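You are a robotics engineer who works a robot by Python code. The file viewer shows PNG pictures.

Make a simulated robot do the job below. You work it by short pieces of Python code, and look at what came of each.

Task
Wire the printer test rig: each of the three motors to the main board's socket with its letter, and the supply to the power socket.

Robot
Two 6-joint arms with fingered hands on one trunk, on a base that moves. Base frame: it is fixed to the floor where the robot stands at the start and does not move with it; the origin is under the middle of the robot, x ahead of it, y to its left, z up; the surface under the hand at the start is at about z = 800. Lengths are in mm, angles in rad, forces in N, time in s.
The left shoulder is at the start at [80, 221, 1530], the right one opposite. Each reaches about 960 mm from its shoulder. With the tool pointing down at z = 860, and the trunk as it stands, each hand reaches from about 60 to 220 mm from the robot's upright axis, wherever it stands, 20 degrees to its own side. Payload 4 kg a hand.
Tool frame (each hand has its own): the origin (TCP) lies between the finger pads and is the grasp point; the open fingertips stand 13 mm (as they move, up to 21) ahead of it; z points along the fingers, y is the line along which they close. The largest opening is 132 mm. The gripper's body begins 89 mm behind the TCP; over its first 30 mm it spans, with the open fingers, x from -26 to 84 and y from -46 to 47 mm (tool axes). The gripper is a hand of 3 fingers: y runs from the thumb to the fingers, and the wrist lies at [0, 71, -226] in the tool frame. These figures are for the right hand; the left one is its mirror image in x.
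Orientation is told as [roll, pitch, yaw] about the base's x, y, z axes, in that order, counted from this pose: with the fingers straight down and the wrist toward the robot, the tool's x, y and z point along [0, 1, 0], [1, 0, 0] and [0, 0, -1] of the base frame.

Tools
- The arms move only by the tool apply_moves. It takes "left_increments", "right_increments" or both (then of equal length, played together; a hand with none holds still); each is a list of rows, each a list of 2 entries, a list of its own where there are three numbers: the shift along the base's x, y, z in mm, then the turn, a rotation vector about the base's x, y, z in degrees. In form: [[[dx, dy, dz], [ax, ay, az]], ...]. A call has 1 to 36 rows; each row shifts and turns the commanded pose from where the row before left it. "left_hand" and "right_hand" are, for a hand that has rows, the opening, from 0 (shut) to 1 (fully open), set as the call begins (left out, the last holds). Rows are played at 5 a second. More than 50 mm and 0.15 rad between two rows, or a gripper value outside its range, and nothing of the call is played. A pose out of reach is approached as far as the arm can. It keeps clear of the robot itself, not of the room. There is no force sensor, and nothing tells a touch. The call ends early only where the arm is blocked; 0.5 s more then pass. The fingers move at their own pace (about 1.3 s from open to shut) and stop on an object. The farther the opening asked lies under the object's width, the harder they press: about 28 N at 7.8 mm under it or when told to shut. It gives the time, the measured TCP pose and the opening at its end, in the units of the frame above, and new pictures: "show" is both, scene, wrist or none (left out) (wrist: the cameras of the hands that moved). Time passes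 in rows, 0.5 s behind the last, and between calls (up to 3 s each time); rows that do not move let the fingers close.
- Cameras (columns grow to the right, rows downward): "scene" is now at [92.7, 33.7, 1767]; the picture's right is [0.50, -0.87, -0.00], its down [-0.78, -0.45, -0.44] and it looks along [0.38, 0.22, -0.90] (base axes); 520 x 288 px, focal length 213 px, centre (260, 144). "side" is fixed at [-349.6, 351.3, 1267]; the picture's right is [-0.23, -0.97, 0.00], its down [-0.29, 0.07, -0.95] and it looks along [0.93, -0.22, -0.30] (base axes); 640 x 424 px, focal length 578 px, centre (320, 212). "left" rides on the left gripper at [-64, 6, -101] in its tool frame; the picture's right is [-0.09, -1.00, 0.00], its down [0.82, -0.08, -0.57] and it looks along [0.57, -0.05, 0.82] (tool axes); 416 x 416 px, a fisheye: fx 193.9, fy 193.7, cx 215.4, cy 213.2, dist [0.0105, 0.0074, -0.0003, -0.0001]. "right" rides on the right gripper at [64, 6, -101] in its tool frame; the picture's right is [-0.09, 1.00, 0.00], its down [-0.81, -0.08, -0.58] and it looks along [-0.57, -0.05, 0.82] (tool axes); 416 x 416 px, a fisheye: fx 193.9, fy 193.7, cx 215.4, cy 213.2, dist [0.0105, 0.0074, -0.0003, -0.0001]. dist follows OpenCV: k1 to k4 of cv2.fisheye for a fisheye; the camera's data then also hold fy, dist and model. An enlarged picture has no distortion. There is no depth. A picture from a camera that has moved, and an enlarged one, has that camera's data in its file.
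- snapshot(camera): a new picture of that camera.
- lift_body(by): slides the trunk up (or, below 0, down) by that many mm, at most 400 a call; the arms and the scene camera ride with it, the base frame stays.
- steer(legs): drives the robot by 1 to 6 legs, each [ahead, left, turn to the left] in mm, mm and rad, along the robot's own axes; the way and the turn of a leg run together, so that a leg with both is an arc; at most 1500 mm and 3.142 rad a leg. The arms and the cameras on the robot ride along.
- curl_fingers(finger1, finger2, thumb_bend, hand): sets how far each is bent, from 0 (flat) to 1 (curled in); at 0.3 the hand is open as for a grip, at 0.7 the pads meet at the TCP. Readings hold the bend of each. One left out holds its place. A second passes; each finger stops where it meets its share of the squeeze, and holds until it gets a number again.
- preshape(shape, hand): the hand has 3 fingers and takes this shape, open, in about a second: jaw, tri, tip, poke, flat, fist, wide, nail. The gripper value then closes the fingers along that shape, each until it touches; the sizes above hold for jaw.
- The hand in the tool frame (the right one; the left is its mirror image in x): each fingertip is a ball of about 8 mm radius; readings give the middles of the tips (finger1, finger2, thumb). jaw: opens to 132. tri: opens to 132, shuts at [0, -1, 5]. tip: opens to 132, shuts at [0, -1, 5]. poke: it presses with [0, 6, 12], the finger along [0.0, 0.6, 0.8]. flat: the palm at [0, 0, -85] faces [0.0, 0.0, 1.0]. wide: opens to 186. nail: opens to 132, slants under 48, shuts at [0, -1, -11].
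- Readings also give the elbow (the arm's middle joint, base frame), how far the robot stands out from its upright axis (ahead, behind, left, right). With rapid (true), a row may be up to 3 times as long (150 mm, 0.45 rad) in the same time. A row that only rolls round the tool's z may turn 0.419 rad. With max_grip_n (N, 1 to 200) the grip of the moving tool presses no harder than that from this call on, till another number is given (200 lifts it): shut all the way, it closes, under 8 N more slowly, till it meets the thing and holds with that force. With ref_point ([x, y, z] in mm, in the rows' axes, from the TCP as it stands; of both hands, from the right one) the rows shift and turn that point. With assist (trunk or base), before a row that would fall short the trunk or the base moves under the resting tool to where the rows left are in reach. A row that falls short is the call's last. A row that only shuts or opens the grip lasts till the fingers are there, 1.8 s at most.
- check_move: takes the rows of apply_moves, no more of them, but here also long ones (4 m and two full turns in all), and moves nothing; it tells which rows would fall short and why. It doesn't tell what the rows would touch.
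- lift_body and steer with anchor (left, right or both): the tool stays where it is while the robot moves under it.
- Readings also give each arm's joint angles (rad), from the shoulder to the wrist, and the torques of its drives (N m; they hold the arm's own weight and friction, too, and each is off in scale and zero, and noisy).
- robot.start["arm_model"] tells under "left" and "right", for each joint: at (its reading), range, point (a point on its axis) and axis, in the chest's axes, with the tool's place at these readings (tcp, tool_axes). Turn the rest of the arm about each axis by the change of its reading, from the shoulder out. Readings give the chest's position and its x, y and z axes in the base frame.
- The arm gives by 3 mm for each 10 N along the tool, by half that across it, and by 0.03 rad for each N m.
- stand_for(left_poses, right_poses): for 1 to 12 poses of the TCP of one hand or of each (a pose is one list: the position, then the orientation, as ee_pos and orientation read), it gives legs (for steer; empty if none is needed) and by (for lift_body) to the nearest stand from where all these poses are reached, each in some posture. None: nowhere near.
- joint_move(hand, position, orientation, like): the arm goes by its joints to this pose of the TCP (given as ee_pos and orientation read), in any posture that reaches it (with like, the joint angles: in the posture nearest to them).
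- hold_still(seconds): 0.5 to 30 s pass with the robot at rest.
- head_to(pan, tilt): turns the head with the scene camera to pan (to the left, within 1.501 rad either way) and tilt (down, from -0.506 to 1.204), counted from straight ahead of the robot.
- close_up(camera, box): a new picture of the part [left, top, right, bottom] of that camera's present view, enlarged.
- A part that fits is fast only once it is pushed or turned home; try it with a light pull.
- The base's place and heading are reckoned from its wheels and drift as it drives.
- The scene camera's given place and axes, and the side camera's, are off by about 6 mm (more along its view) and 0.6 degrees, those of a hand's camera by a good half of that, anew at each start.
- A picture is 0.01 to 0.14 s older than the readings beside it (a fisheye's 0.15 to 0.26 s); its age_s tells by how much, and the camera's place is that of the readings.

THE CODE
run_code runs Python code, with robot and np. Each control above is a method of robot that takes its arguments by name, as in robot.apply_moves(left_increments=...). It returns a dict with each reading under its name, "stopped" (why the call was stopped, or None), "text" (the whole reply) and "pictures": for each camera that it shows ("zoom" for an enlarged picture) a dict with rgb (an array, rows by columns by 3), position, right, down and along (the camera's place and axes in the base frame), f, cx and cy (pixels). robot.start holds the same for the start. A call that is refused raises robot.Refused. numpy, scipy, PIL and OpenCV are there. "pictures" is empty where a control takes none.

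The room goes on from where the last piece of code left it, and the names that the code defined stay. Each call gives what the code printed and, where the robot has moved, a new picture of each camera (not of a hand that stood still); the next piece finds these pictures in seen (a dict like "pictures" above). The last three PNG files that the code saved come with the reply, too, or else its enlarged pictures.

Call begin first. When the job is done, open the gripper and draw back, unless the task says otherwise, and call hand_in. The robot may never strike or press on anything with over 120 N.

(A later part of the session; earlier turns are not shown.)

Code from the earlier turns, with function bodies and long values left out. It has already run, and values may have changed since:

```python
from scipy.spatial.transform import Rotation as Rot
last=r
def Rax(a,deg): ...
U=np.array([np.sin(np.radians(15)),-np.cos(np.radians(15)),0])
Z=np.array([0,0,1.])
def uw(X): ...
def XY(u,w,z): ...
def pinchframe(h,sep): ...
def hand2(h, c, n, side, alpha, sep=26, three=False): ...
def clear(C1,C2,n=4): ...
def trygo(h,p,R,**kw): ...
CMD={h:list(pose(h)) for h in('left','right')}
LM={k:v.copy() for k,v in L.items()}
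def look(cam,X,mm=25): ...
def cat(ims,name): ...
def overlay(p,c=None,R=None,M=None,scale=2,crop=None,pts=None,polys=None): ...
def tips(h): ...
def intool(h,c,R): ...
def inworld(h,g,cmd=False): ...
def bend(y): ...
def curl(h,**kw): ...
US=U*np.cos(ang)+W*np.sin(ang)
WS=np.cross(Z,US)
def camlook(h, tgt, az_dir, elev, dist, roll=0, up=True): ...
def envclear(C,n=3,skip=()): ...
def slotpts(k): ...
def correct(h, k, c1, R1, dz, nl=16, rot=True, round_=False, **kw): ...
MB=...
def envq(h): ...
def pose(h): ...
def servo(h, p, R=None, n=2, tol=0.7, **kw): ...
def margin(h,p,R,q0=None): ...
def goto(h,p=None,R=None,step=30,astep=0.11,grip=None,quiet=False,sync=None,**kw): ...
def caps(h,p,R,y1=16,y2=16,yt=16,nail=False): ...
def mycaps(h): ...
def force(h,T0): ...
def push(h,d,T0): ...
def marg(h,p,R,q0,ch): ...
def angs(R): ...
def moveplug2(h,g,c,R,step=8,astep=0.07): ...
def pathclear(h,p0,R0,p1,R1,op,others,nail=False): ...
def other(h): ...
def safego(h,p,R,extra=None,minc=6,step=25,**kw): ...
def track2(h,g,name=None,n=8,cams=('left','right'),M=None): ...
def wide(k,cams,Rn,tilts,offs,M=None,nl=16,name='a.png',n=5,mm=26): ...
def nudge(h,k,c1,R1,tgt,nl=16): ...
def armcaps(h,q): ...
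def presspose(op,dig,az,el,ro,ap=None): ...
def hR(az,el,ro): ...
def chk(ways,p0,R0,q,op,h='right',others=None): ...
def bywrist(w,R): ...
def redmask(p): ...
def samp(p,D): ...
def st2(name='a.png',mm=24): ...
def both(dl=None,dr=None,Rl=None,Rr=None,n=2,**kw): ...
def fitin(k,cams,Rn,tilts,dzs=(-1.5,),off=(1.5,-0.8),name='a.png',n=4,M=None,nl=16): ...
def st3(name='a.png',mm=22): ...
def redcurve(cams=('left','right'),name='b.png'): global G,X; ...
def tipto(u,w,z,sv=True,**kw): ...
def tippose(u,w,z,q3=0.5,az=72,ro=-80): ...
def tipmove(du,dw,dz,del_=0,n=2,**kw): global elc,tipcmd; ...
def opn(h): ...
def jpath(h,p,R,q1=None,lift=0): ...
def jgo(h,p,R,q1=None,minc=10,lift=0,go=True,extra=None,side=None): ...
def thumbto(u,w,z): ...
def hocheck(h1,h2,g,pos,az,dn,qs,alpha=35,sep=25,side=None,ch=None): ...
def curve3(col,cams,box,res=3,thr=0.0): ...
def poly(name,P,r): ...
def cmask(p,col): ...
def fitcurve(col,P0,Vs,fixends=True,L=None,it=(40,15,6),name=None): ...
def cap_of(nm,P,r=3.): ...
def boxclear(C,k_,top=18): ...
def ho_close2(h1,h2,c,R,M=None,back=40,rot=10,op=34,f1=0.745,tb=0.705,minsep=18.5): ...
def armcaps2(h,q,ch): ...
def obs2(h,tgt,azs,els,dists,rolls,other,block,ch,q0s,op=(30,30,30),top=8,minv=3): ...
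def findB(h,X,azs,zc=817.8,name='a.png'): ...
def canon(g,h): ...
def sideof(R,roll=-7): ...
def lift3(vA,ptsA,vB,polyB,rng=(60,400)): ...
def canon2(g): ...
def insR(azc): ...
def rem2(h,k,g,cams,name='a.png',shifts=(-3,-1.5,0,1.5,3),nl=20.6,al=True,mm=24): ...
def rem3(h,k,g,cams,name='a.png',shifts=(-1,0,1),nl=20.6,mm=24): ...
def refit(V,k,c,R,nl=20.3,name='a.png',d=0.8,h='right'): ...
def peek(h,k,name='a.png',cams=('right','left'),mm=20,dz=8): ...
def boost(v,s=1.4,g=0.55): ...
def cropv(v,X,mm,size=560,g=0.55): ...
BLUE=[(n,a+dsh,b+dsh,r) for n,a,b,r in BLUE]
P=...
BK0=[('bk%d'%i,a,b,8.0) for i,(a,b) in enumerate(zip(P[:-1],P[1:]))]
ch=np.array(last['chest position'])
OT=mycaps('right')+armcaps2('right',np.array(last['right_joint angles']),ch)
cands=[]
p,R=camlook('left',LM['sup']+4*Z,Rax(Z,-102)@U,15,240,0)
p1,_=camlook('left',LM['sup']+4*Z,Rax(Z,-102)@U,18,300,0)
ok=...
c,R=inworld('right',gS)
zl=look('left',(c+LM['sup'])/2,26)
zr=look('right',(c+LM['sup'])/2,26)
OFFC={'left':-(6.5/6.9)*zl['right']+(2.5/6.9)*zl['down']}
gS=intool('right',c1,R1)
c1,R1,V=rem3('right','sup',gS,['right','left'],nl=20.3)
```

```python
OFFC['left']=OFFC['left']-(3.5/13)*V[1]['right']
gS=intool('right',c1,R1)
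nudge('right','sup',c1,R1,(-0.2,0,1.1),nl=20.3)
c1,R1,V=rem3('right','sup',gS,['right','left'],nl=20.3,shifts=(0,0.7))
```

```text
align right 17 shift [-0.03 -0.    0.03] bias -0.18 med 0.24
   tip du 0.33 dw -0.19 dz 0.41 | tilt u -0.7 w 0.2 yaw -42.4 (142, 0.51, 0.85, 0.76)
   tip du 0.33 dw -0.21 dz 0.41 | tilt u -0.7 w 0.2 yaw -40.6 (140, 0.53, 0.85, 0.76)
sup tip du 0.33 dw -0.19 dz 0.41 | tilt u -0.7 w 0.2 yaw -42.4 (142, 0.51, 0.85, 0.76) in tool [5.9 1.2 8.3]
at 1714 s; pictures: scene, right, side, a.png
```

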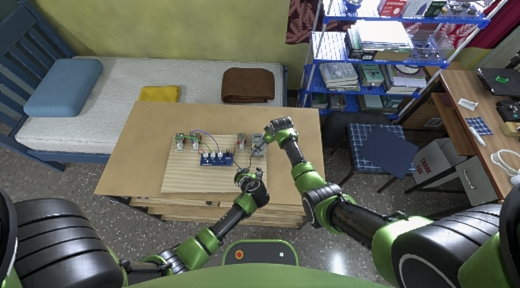

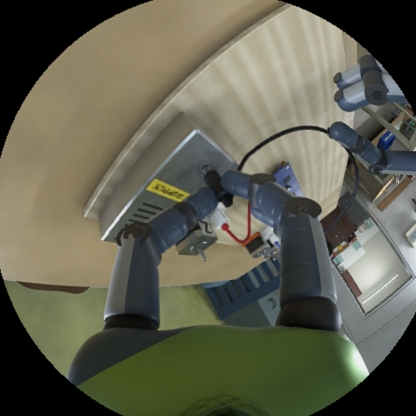

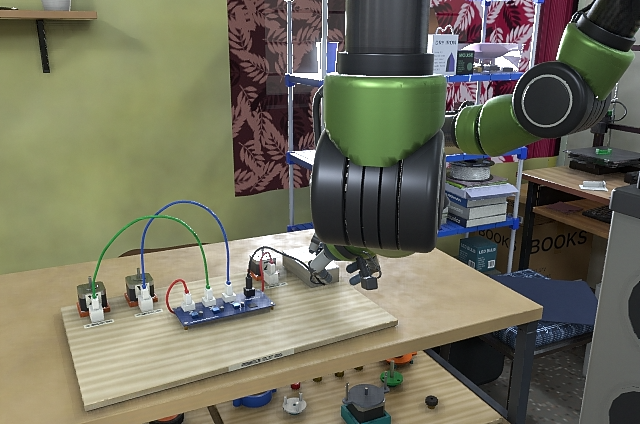

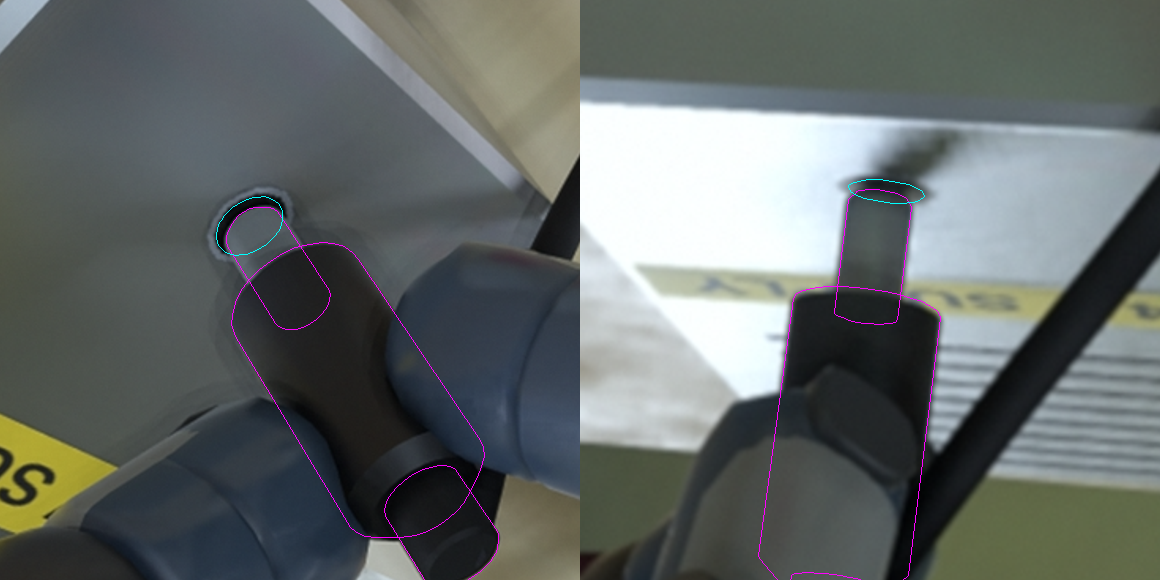

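```python
gS=intool('right',c1,R1);T0=envq('right')
goto('right',CMD['right'][0]-0.35*US+0.15*WS-0.3*Z,quiet=True,sync=False)
push('right',1.8,T0)
if force('right',T0)<3.0: push('right',2.0,T0)
c1,R1,V=rem3('right','sup',gS,['right','left'],nl=20.3,shifts=(0,0.7))
```

```text
push 1.8 z 872.6 lag [ 0.9 -0.1 -0.3] F 0.9 [12.0, 13.7, 4.8] [0.3, -6.5, 3.5]
  push 2.0 z 871.0 lag [-0.1  0.7  0.1] F 2.2 [12.6, 14.1, 5.4] [0.4, -5.1, 2.9]
   align right 12 shift [ 0.02 -0.   -0.02] bias -0.12 med 0.45
   tip du -0.48 dw 0.29 dz -1.84 | tilt u -3.2 w 2.1 yaw -41.7 (138, 0.5, 0.84, 0.76)
   tip du -0.47 dw 0.30 dz -1.86 | tilt u -3.1 w 2.1 yaw -43.6 (141, 0.46, 0.79, 0.76)
sup tip du -0.47 dw 0.30 dz -1.86 | tilt u -3.1 w 2.1 yaw -43.6 (141, 0.46, 0.79, 0.76) in tool [7.1 2.5 7.2]
at 1717 s; pictures: scene, right, side, a.png
```

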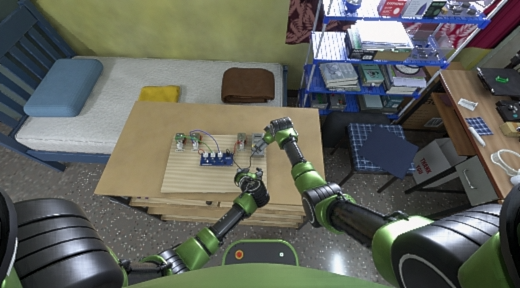

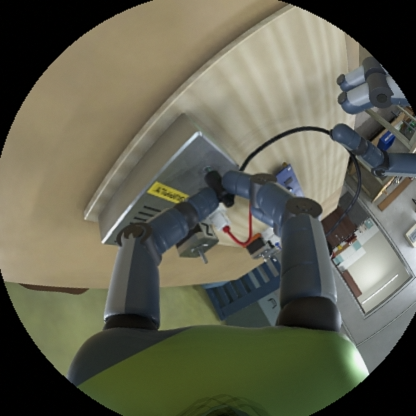

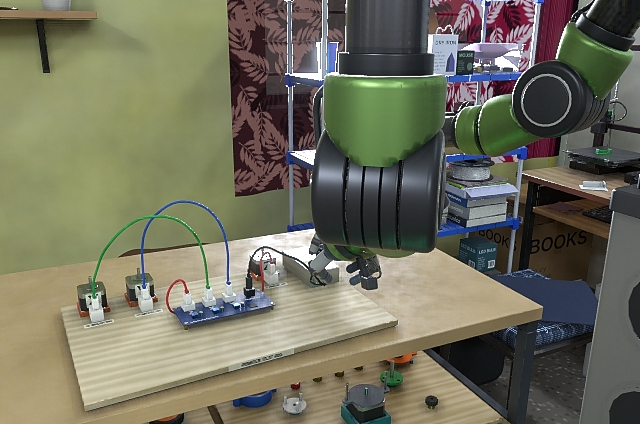

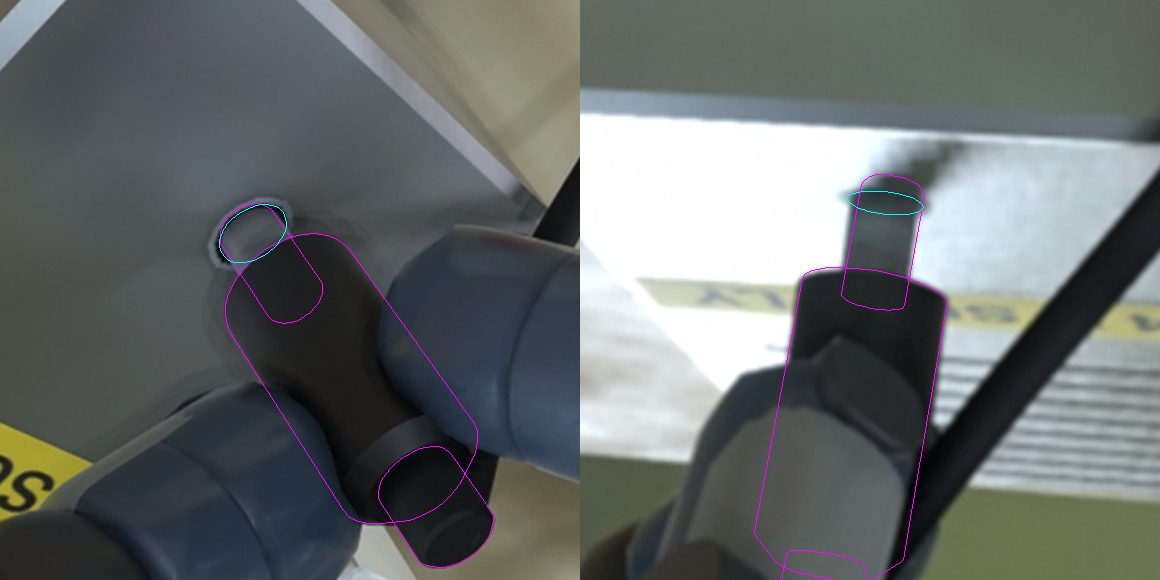

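```python
gS=intool('right',c1,R1)
goto('right',CMD['right'][0]-0.9*US+0.8*WS-1.0*Z,quiet=True,sync=False)
push('right',1.8,T0)
goto('right',CMD['right'][0]-0.5*US+0.6*WS-0.5*Z,quiet=True,sync=False)
push('right',1.5,T0)
c1,R1,V=rem3('right','sup',gS,['right','left'],nl=20.3,shifts=(0,-1,1))
print([(uw(t)-uw(c1)).round(1) for t in tips('right')])
```

```text
push 1.8 z 869.4 lag [ 0.2 -0.6  1.3] F 4.0 [12.6, 14.1, 5.4] [-0.4, -5.4, 2.0]
right at uw [ 60.3 651.1 869.1] err [ 0.6 -0.2  3. ] [0.1 0.  0. ] q [-0.29  0.35  0.    1.03 -0.01 -0.94 -2.07]
  push 1.5 z 869.1 lag [ 0.6 -0.2  3. ] F 4.8 [12.4, 15.2, 5.3] [-0.1, -3.9, 2.3]
   align: slot hidden
   tip du -0.68 dw -1.94 dz -4.04 | tilt u 2.7 w -3.1 yaw -43.8 (110, 0.81, 0.59, 0.5)
   tip du -0.83 dw -1.86 dz -4.10 | tilt u 2.1 w -2.9 yaw -40.8 (108, 0.85, 0.61, 0.49)
   tip du -0.78 dw -1.89 dz -4.03 | tilt u 2.3 w -3.0 yaw -43.2 (107, 1.0, 0.57, 0.49)
sup tip du -0.68 dw -1.94 dz -4.04 | tilt u 2.7 w -3.1 yaw -43.8 (110, 0.81, 0.59, 0.5) in tool [6.6 3.8 8.4]
[array([  0.2, -12.1,   5.1]), array([-25.4, -11.1,  21.4]), array([ 2.4, 10.8,  4.4])]
at 1721 s; pictures: scene, right, side, a.png
```

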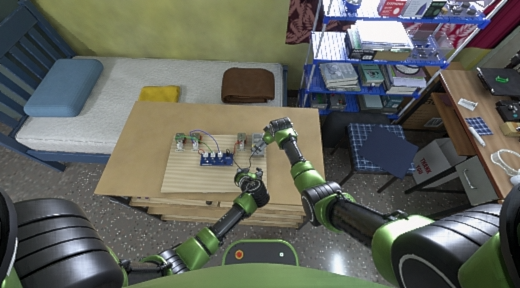

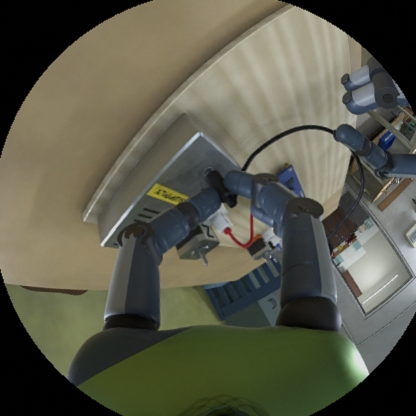

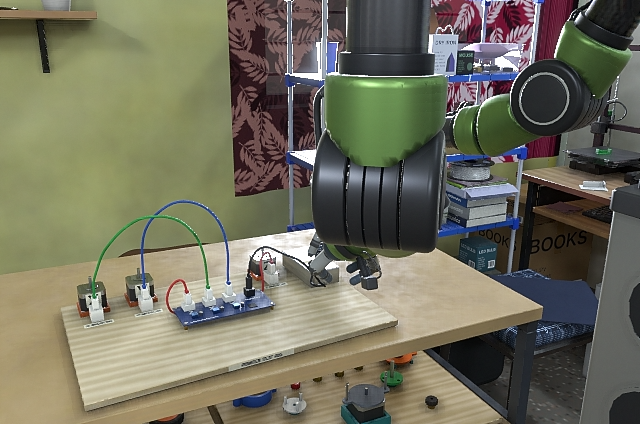

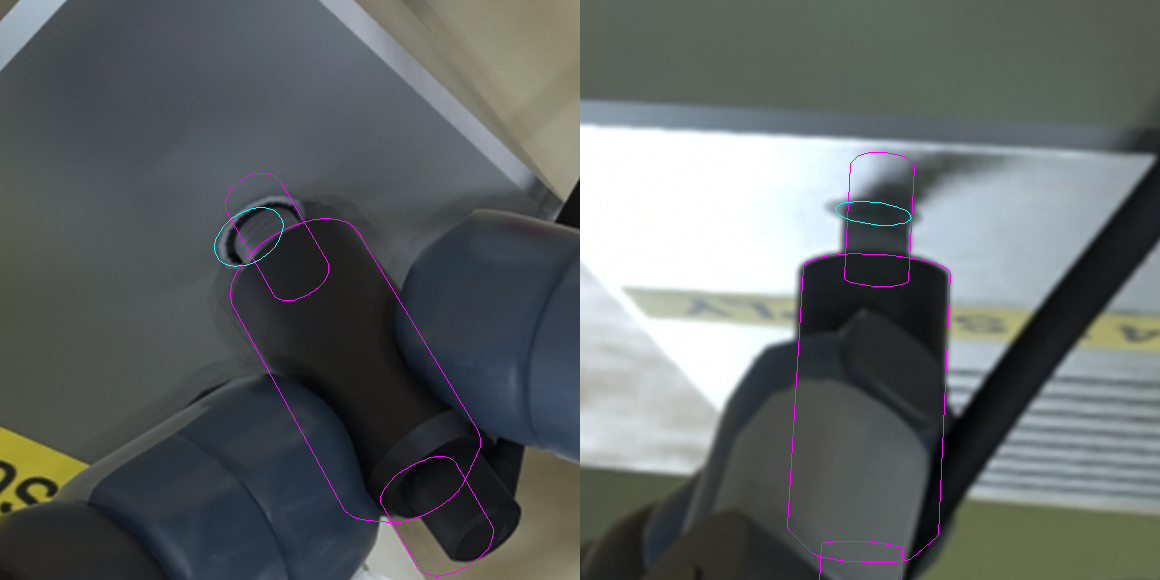

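```python
goto('right',CMD['right'][0]+0.9*WS-0.5*Z,quiet=True,sync=False)
push('right',1.8,T0)
push('right',1.8,T0)
V=peek('right','sup',dz=10,mm=22)
```

```text
right at uw [ 59.9 652.4 866.8] err [0.2 0.1 3. ] [0.2 0.1 0. ] q [-0.28  0.36  0.    1.02 -0.01 -0.93 -2.07]
  push 1.8 z 866.8 lag [0.2 0.1 3. ] F 5.5 [11.3, 15.5, 6.1] [0.3, -2.8, 1.1]
  push 1.8 z 864.2 lag [ 1.1 -1.1  2.3] F 7.8 [11.3, 15.5, 6.1] [-0.5, -1.7, 1.0]
at 1724 s; pictures: scene, right, side, a.png
```

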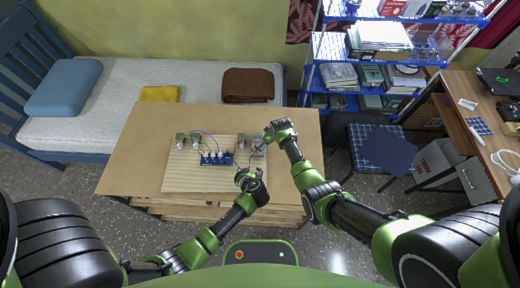

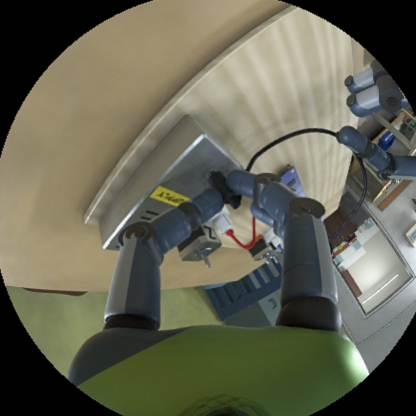

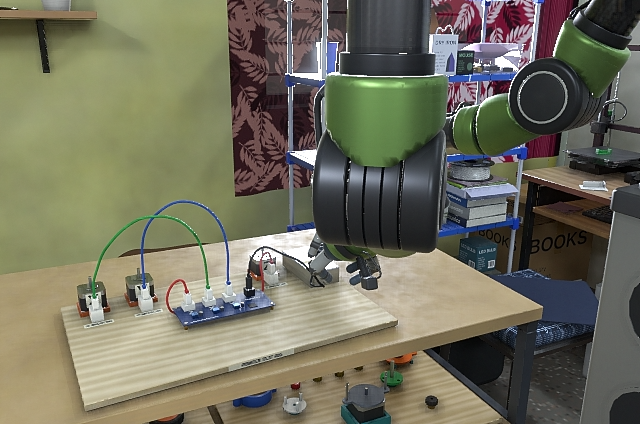

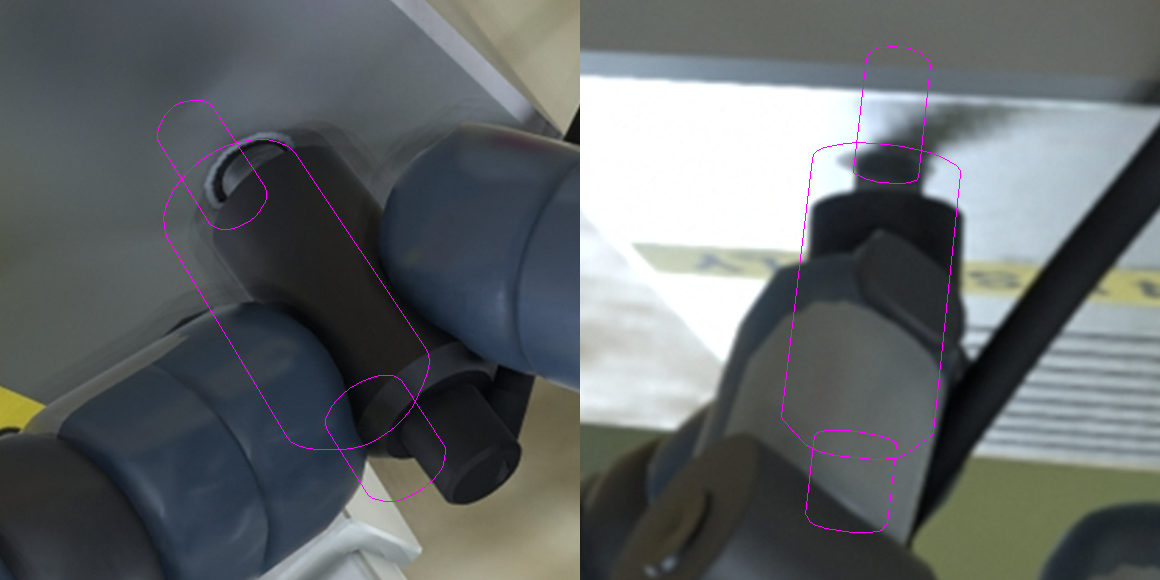

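```python
goto('right',CMD['right'][0]+1.8*US+2.0*WS,step=1.4,quiet=True,sync=False)
print('F',force('right',T0),last['right_fingertips'])
V=peek('right','sup',dz=10,mm=22,name='b.png')
push('right',1.8,T0)
V=peek('right','sup',dz=10,mm=22)
```

```text
right at uw [ 62.3 652.5 864.7] err [ 0.8 -1.8  2.7] [0.2 0.3 0.1] q [-0.28  0.37  0.    1.   -0.   -0.92 -2.08]
F 3.2 [[12.4, 16.9, 6.6], [-12.0, 33.4, 5.7], [-0.5, -1.7, 1.0]]
right at uw [ 61.7 654.8 863.4] err [0.2 0.5 3.2] [0.1 0.2 0.1] q [-0.28  0.37  0.    0.99 -0.   -0.92 -2.08]
  push 1.8 z 863.4 lag [0.2 0.5 3.2] F 4.6 [12.4, 16.9, 6.6] [-0.2, -1.9, 1.0]
at 1727 s; pictures: scene, side, b.png, a.png
```

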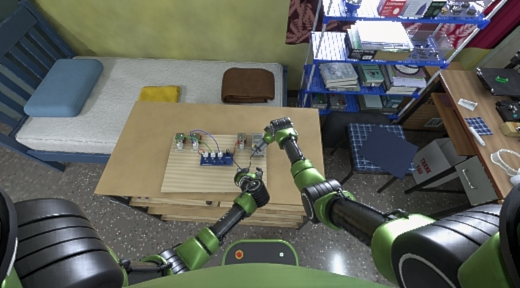

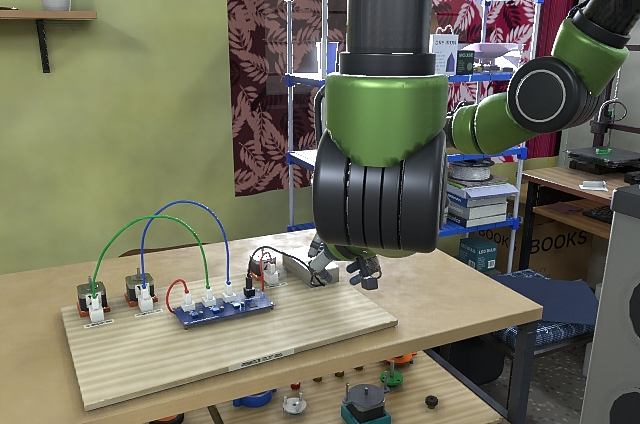

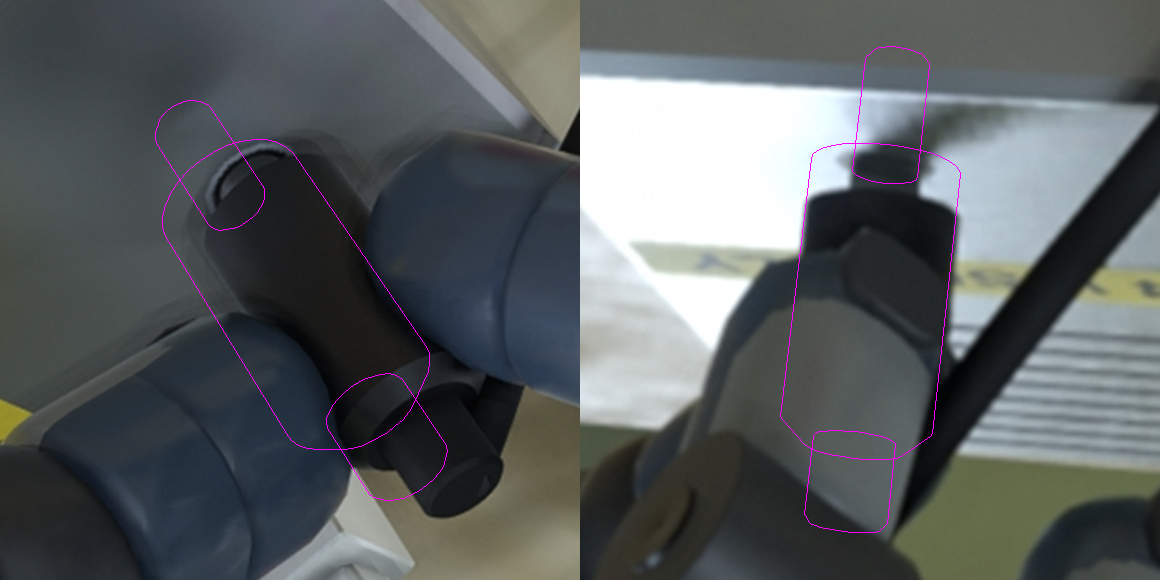

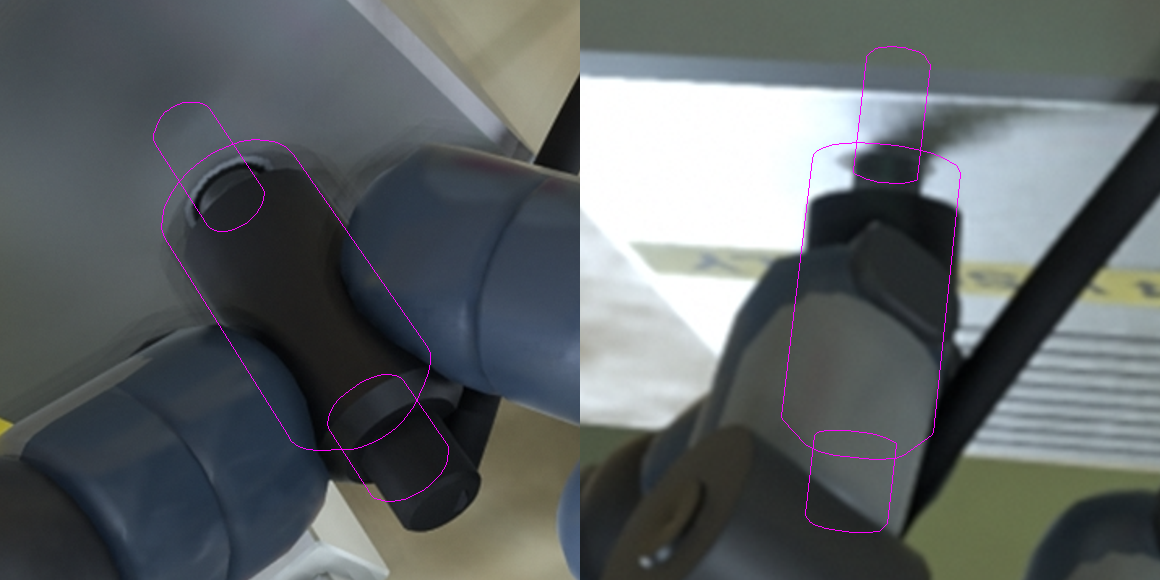

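```python
goto('right',CMD['right'][0]+[0,0,3.5]-0.8*WS,step=2,quiet=True,sync=False)
print('F',force('right',T0),last['right_fingertips'])
curl('right',finger1=bend(20),thumb_bend=bend(11))
cP=LM['sup']+(11.1+3.6)*Z
print([(uw(t)-uw(cP)).round(1) for t in tips('right')])
V=peek('right','sup',dz=12,mm=24,name='b.png')
```

```text
F 3.0 [[12.4, 16.9, 6.6], [-12.0, 33.4, 5.7], [0.0, -2.5, 1.0]]
right tips [[11.8, 21.0, 5.6], [-12.0, 33.4, 5.7], [0.2, -7.4, 4.7]] [0.62, 0.55, 0.7]
[array([ -2.9, -15.8,   2.5]), array([-25.1, -10.7,  16.5]), array([ 3.2, 13.6, -4. ])]
at 1729 s; pictures: scene, right, side, b.png
```

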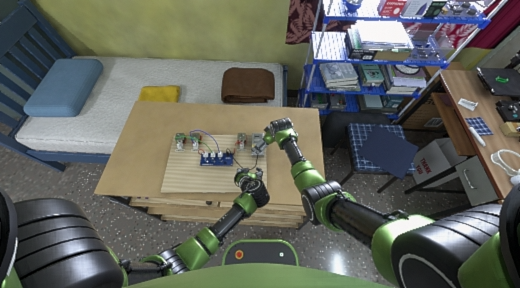

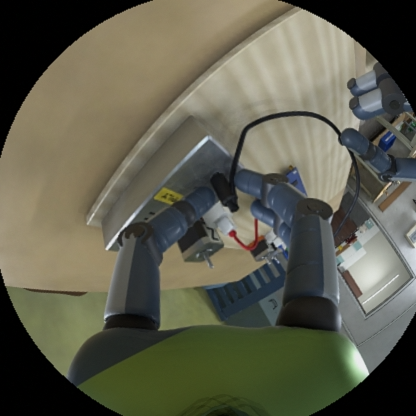

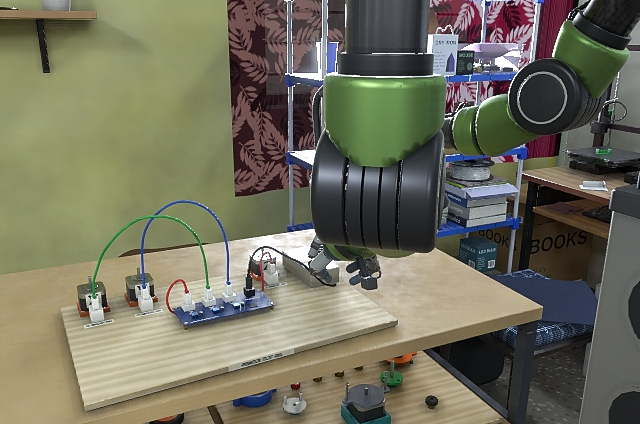

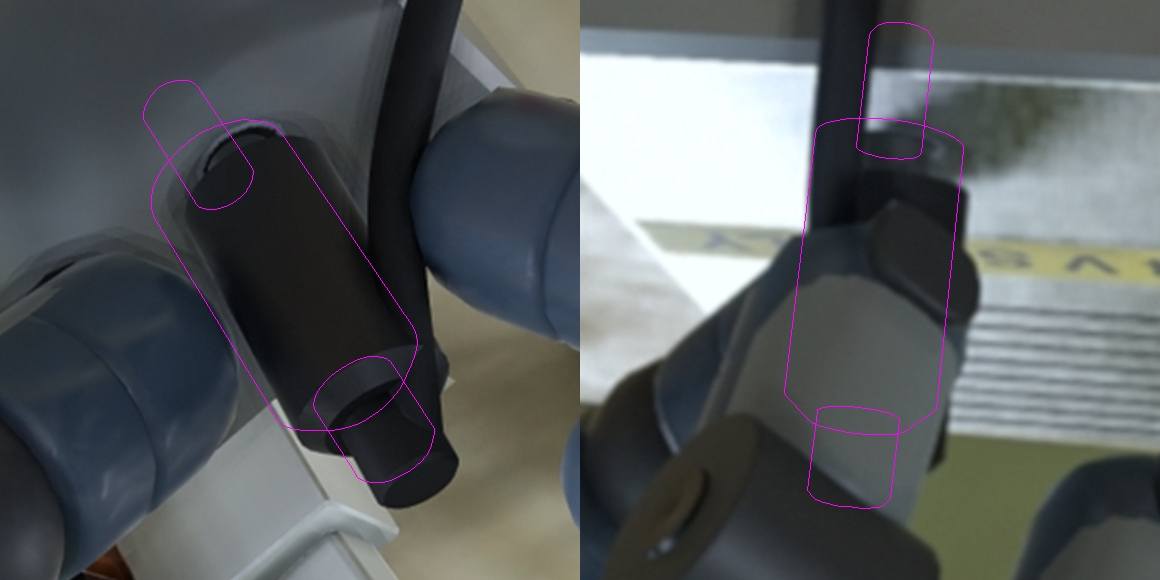

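```python
curl('right',finger1=bend(22),thumb_bend=bend(16))
goto('right',CMD['right'][0]+[0,0,14],step=4,quiet=True,sync=False)
V=peek('right','sup',dz=12,mm=24,name='b.png')
goto('right',CMD['right'][0]+[0,0,20],step=6,quiet=True,sync=False)
V=peek('right','sup',dz=12,mm=26,name='a.png')
```

```text
right tips [[11.7, 22.7, 5.9], [-12.0, 33.4, 5.7], [-0.4, -19.5, 2.6]] [0.61, 0.55, 0.63]
at 1734 s; pictures: scene, right, side, b.png, a.png
```

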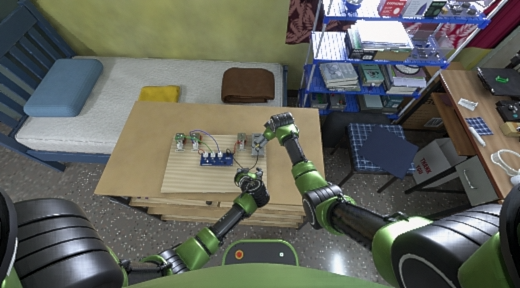

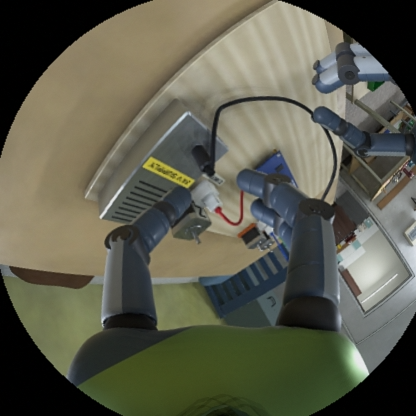

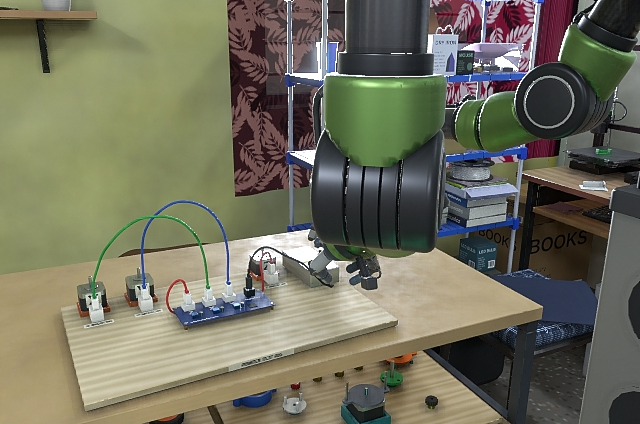

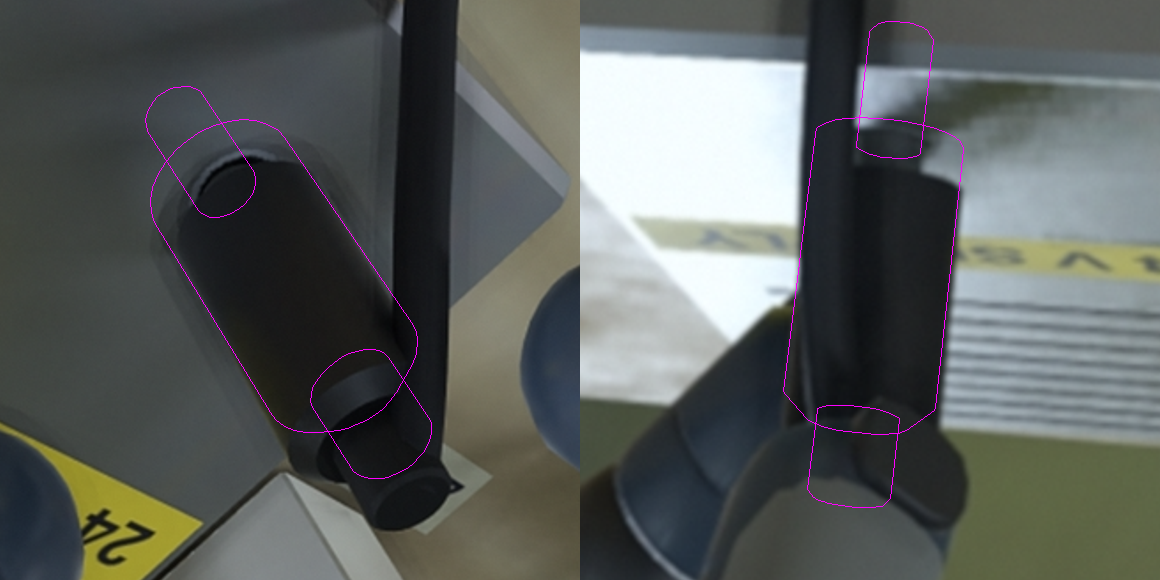

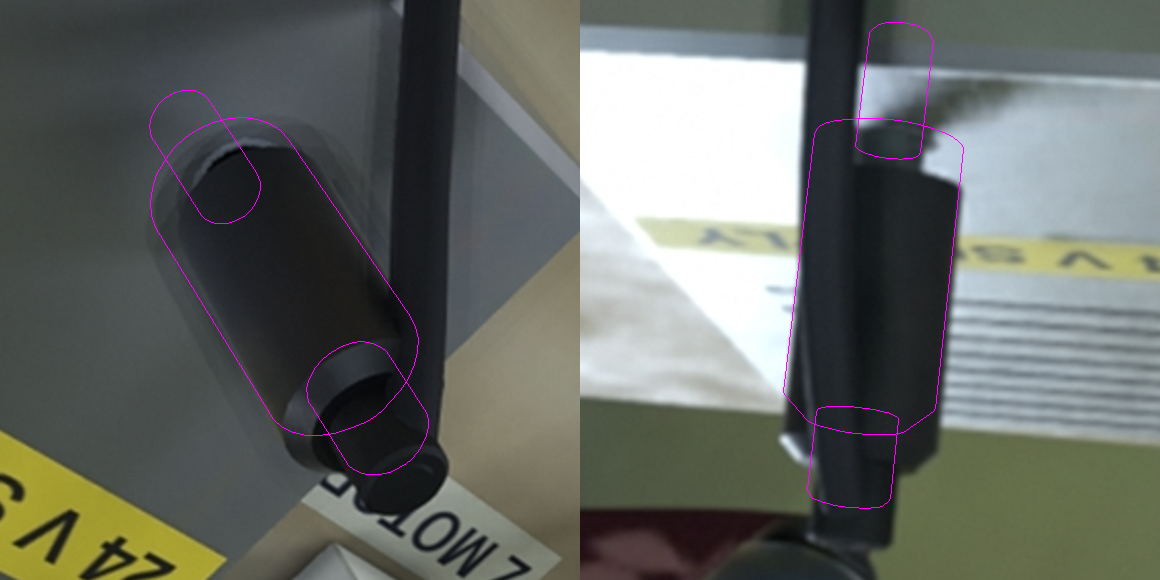

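```python
curl('right',finger1=0.73,thumb_bend=0.72,finger2=bend(45))
t=np.array(last['right_fingertips']);sep=np.linalg.norm(t[0]-t[2]);print('sep',sep)
p,Rt=pose('right');mt,et,ct=pinchframe('right',max(sep,16))
e=Rt@et;sd=e*[1,1,0];sd/=np.linalg.norm(sd);print(uw(sd))
btop=LM['sup']+(11.1+3.5+17)*Z
p2,R2=hand2('right',btop+10.5*Z,-Z,sd,24,max(sep,16))
mid=(t[0]+t[2])/2;p2=btop+10.5*Z-R2@mid
print(margin('right',p2,R2),margin('right',p2-12*Z,R2)[0],np.degrees(np.linalg.norm(Rot.from_matrix(R2@Rt.T).as_rotvec())),uw(p2-p))
print([(uw(x)-uw(btop)).round(1) for x in tips('right')])
if trygo('right',p2+7*Z,R2,step=6,quiet=True,sync=False):
    servo('right',p2,R2,step=4,n=1,tol=1.2)
print([(uw(x)-uw(btop)).round(1) for x in tips('right')])
V=peek('right','sup',dz=24,mm=26,name='a.png')
```

```text
right tips [[11.9, 4.3, 1.7], [-12.3, 45.1, 5.5], [0.3, -7.2, 3.2]] [0.72, 0.47, 0.71]
sep 16.403048497154423
[ 0.985  0.174 -0.   ]
(0.93, array([-0.376,  0.342,  0.   ,  1.147, -0.232, -1.074, -1.955])) 0.97 10.044314179684646 [-6.062 -6.737 -6.364]
[array([ 6.9, -1.4, 17.1]), array([-31.2, -18.4,  39.9]), array([ 3.6, 14.6, 15.5])]
right servo at [ 56.1 646.2 890.7] err [ 0.3 -0.6 -0.7] q [-0.37  0.33  0.    1.17 -0.23 -1.08 -1.96]
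[array([ 1.9, -8.6, 10.6]), array([-39.5, -26.3,  26.1]), array([-1.2,  7.5,  9. ])]
at 1738 s; pictures: scene, right, side, a.png
```

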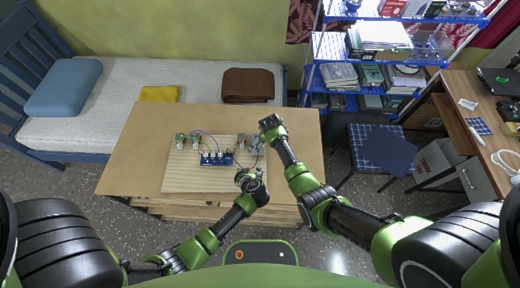

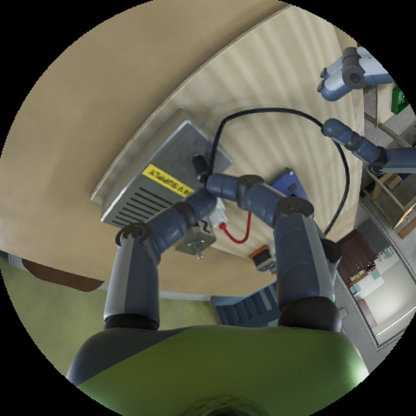

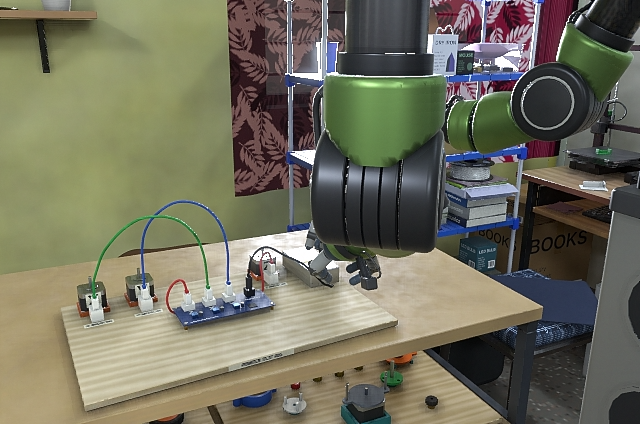

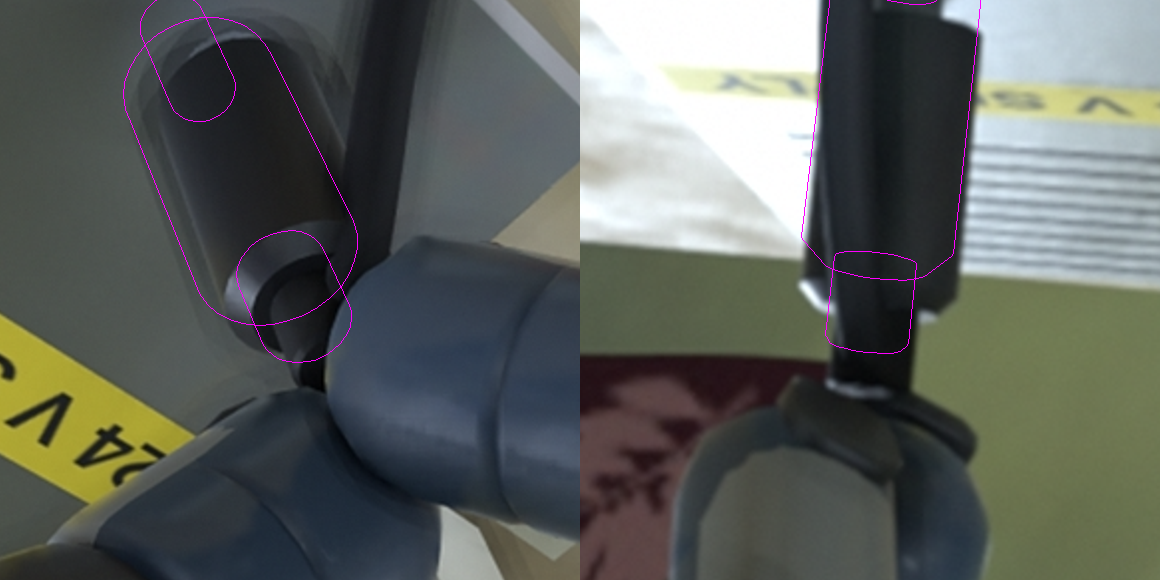

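```python
goto('right',CMD['right'][0]-1.7*US+0.2*WS,quiet=True,sync=False)
T0=envq('right')
for d in (2.5,2.5,2.0):
    push('right',d,T0)
V=peek('right','sup',dz=16,mm=26,name='a.png')
```

```text
push 2.5 z 889.3 lag [-0.6 -0.2  0.9] F -0.6 [11.9, 4.3, 1.7] [0.3, -7.2, 3.2]
  push 2.5 z 885.7 lag [ 0.  -0.3 -0.1] F -0.5 [12.2, 3.1, 1.7] [-0.1, -7.1, 2.8]
  push 2.0 z 886.0 lag [0.5 0.1 2.1] F 3.9 [12.5, 2.1, 1.6] [0.1, -6.9, 3.0]
at 1744 s; pictures: scene, right, side, a.png
```

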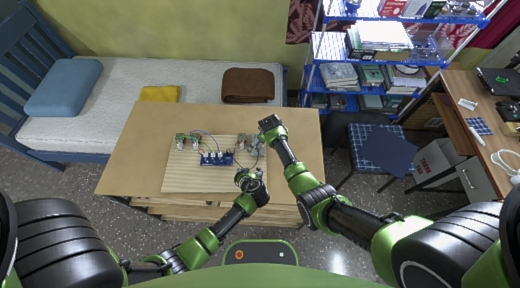

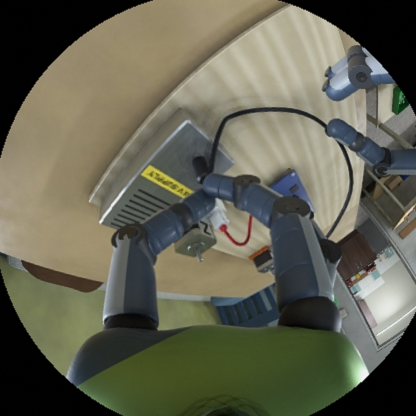

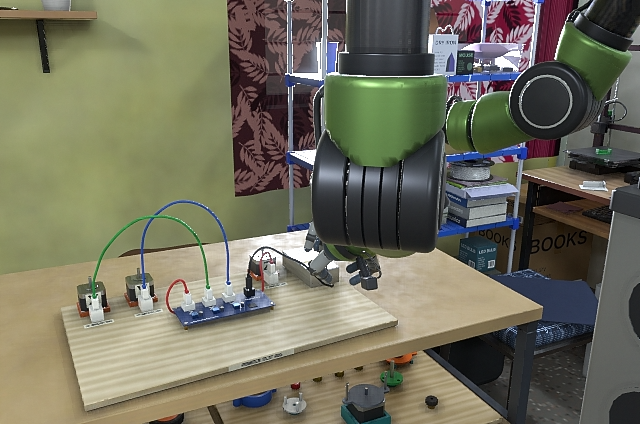

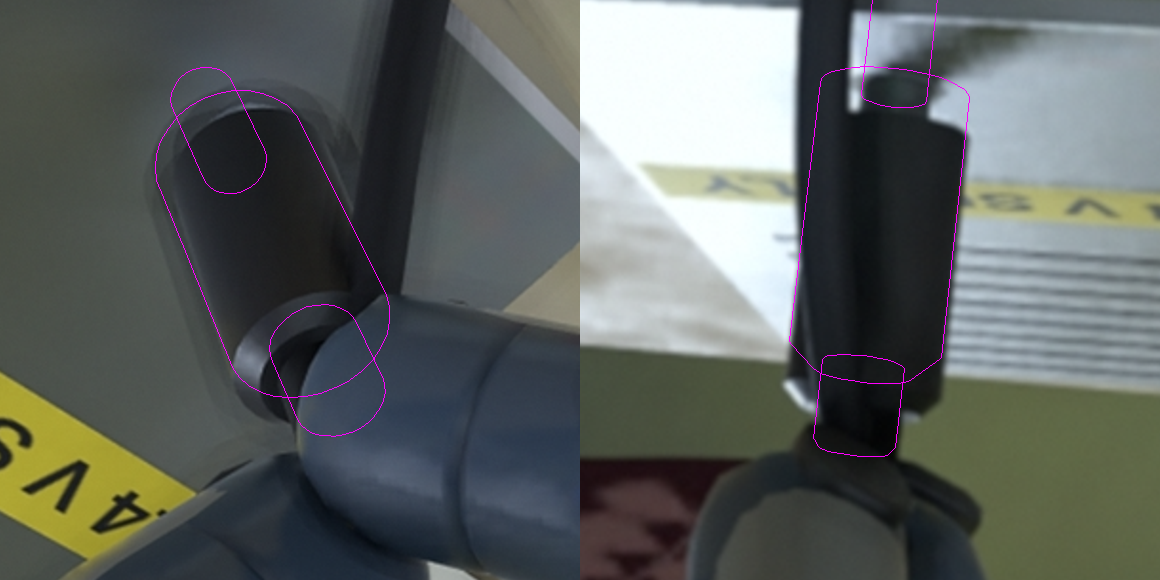

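```python
for d in (2.5,2.0):
    push('right',d,T0)
V=peek('right','sup',dz=16,mm=26,name='a.png')
```

```text
right at uw [ 54.9 647.  885.4] err [ 0.6 -0.7  4.1] [ 0.2 -0.   0.1] q [-0.38  0.34  0.    1.13 -0.23 -1.05 -1.96]
  push 2.5 z 885.4 lag [ 0.6 -0.7  4.1] F 6.3 [12.3, 3.9, 1.4] [-0.7, -4.3, 3.6]
right at uw [ 54.3 649.1 885.1] err [0.1 1.4 5.7] [0.3 0.  0.2] q [-0.38  0.35  0.    1.13 -0.23 -1.05 -1.96]
  push 2.0 z 885.1 lag [0.1 1.4 5.7] F 10.5 [12.0, 0.0, 2.8] [-0.3, -9.3, 4.5]
at 1746 s; pictures: scene, side, a.png
```

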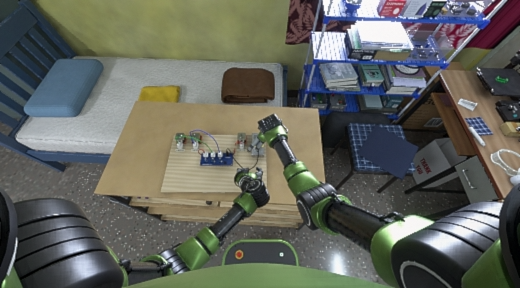

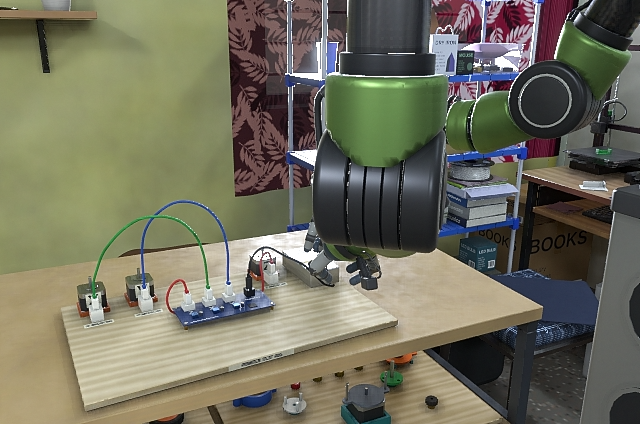

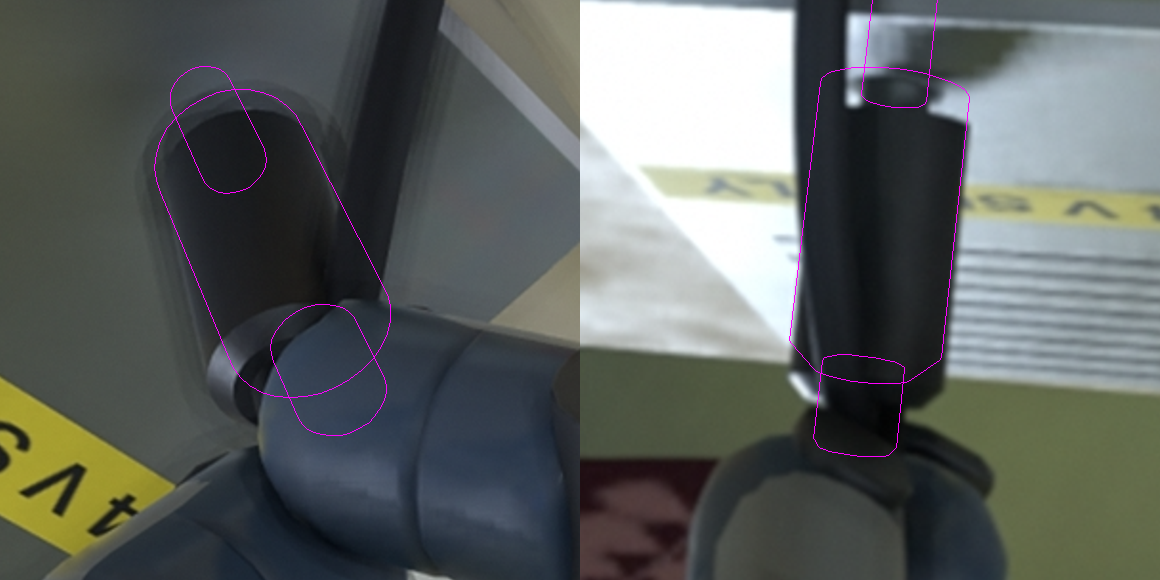

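```python
goto('right',CMD['right'][0]-1.5*WS,quiet=True,sync=False)
print(force('right',T0),last['right_fingertips'])
push('right',1.8,T0)
V=peek('right','sup',dz=16,mm=26,name='a.png')
```

```text
right at uw [ 54.3 647.2 882.6] err [0.1 0.9 3.2] [ 0.2 -0.   0.1] q [-0.38  0.34  0.    1.13 -0.23 -1.05 -1.95]
4.6 [[12.5, 5.9, 1.0], [-12.3, 45.1, 5.5], [0.0, -4.1, 2.2]]
right at uw [ 54.1 647.  882.1] err [-0.1  0.8  4.5] [ 0.2 -0.2  0.1] q [-0.38  0.34  0.    1.13 -0.23 -1.05 -1.95]
  push 1.8 z 882.1 lag [-0.1  0.8  4.5] F 8.7 [11.6, 1.0, 2.3] [-0.1, -8.5, 4.4]
at 1749 s; pictures: scene, right, side, a.png
```

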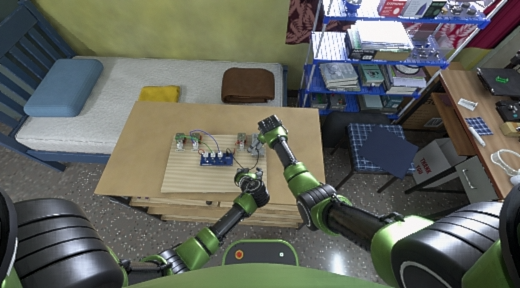

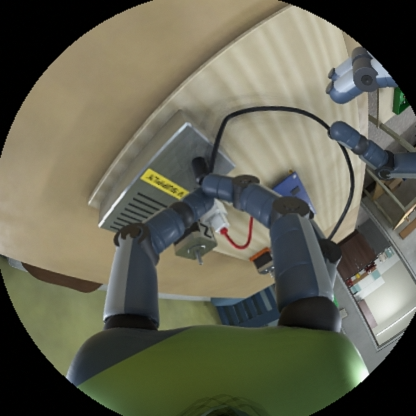

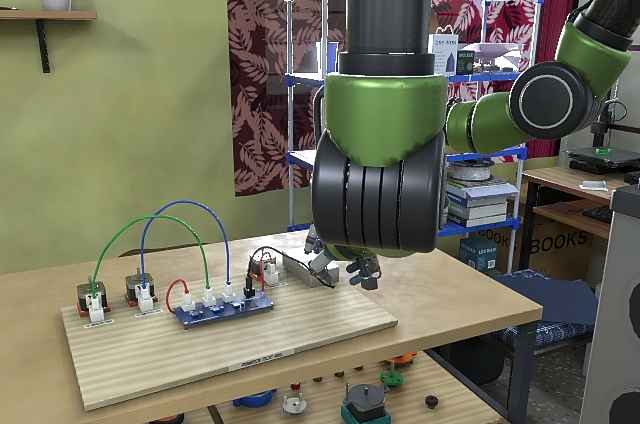

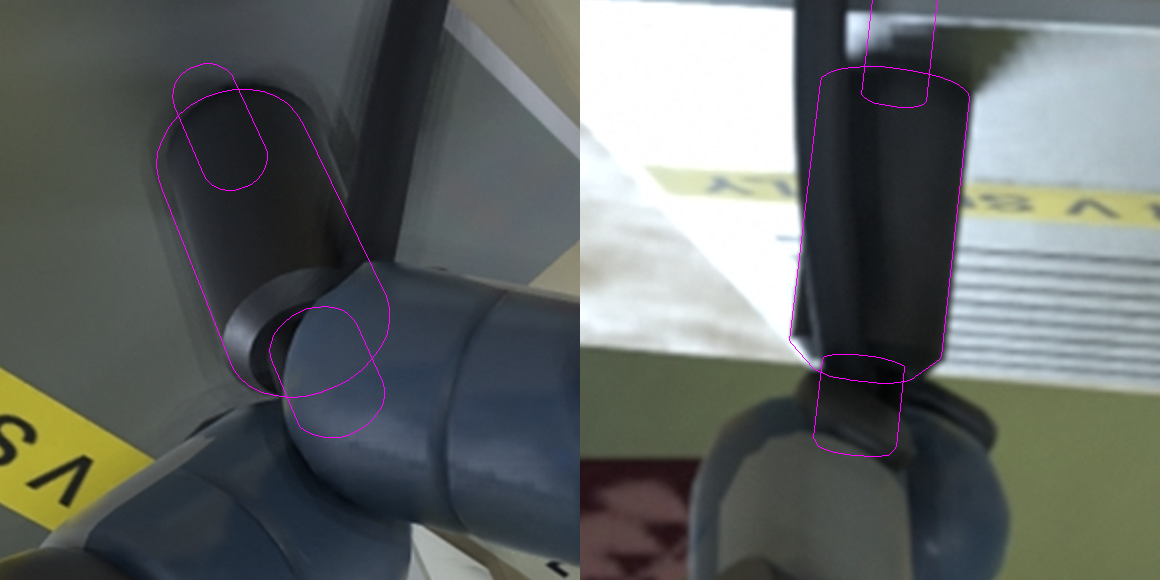

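```python
goto('right',CMD['right'][0]-0.7*WS,quiet=True,sync=False)
push('right',2.2,T0)
zA=look('left',LM['sup']+10*Z,22)
goto('right',CMD['right'][0]+[0,0,12],step=4,quiet=True,sync=False)
goto('right',CMD['right'][0]+[0,0,20]+10*U,step=8,quiet=True,sync=False)
V=peek('right','sup',dz=12,mm=26,name='a.png')
cat([cropv(zA,LM['sup']+12*Z,20,500,0.7),cropv(V[1],LM['sup']+12*Z,20,500,0.7),cropv(V[0],LM['sup']+12*Z,20,500,0.6)],'b.png')
```

```text
right at uw [ 54.1 647.  882.1] err [-0.1  1.5  4.5] [ 0.2 -0.2  0.1] q [-0.38  0.34  0.    1.13 -0.23 -1.05 -1.95]
right at uw [ 54.7 646.6 880.8] err [0.5 1.1 5.5] [ 0.3 -0.   0.1] q [-0.38  0.34  0.    1.12 -0.23 -1.04 -1.95]
  push 2.2 z 880.8 lag [0.5 1.1 5.5] F 11.2 [12.6, 2.9, 2.5] [-0.5, -3.3, 1.3]
at 1755 s; pictures: scene, right, side, a.png, b.png
```

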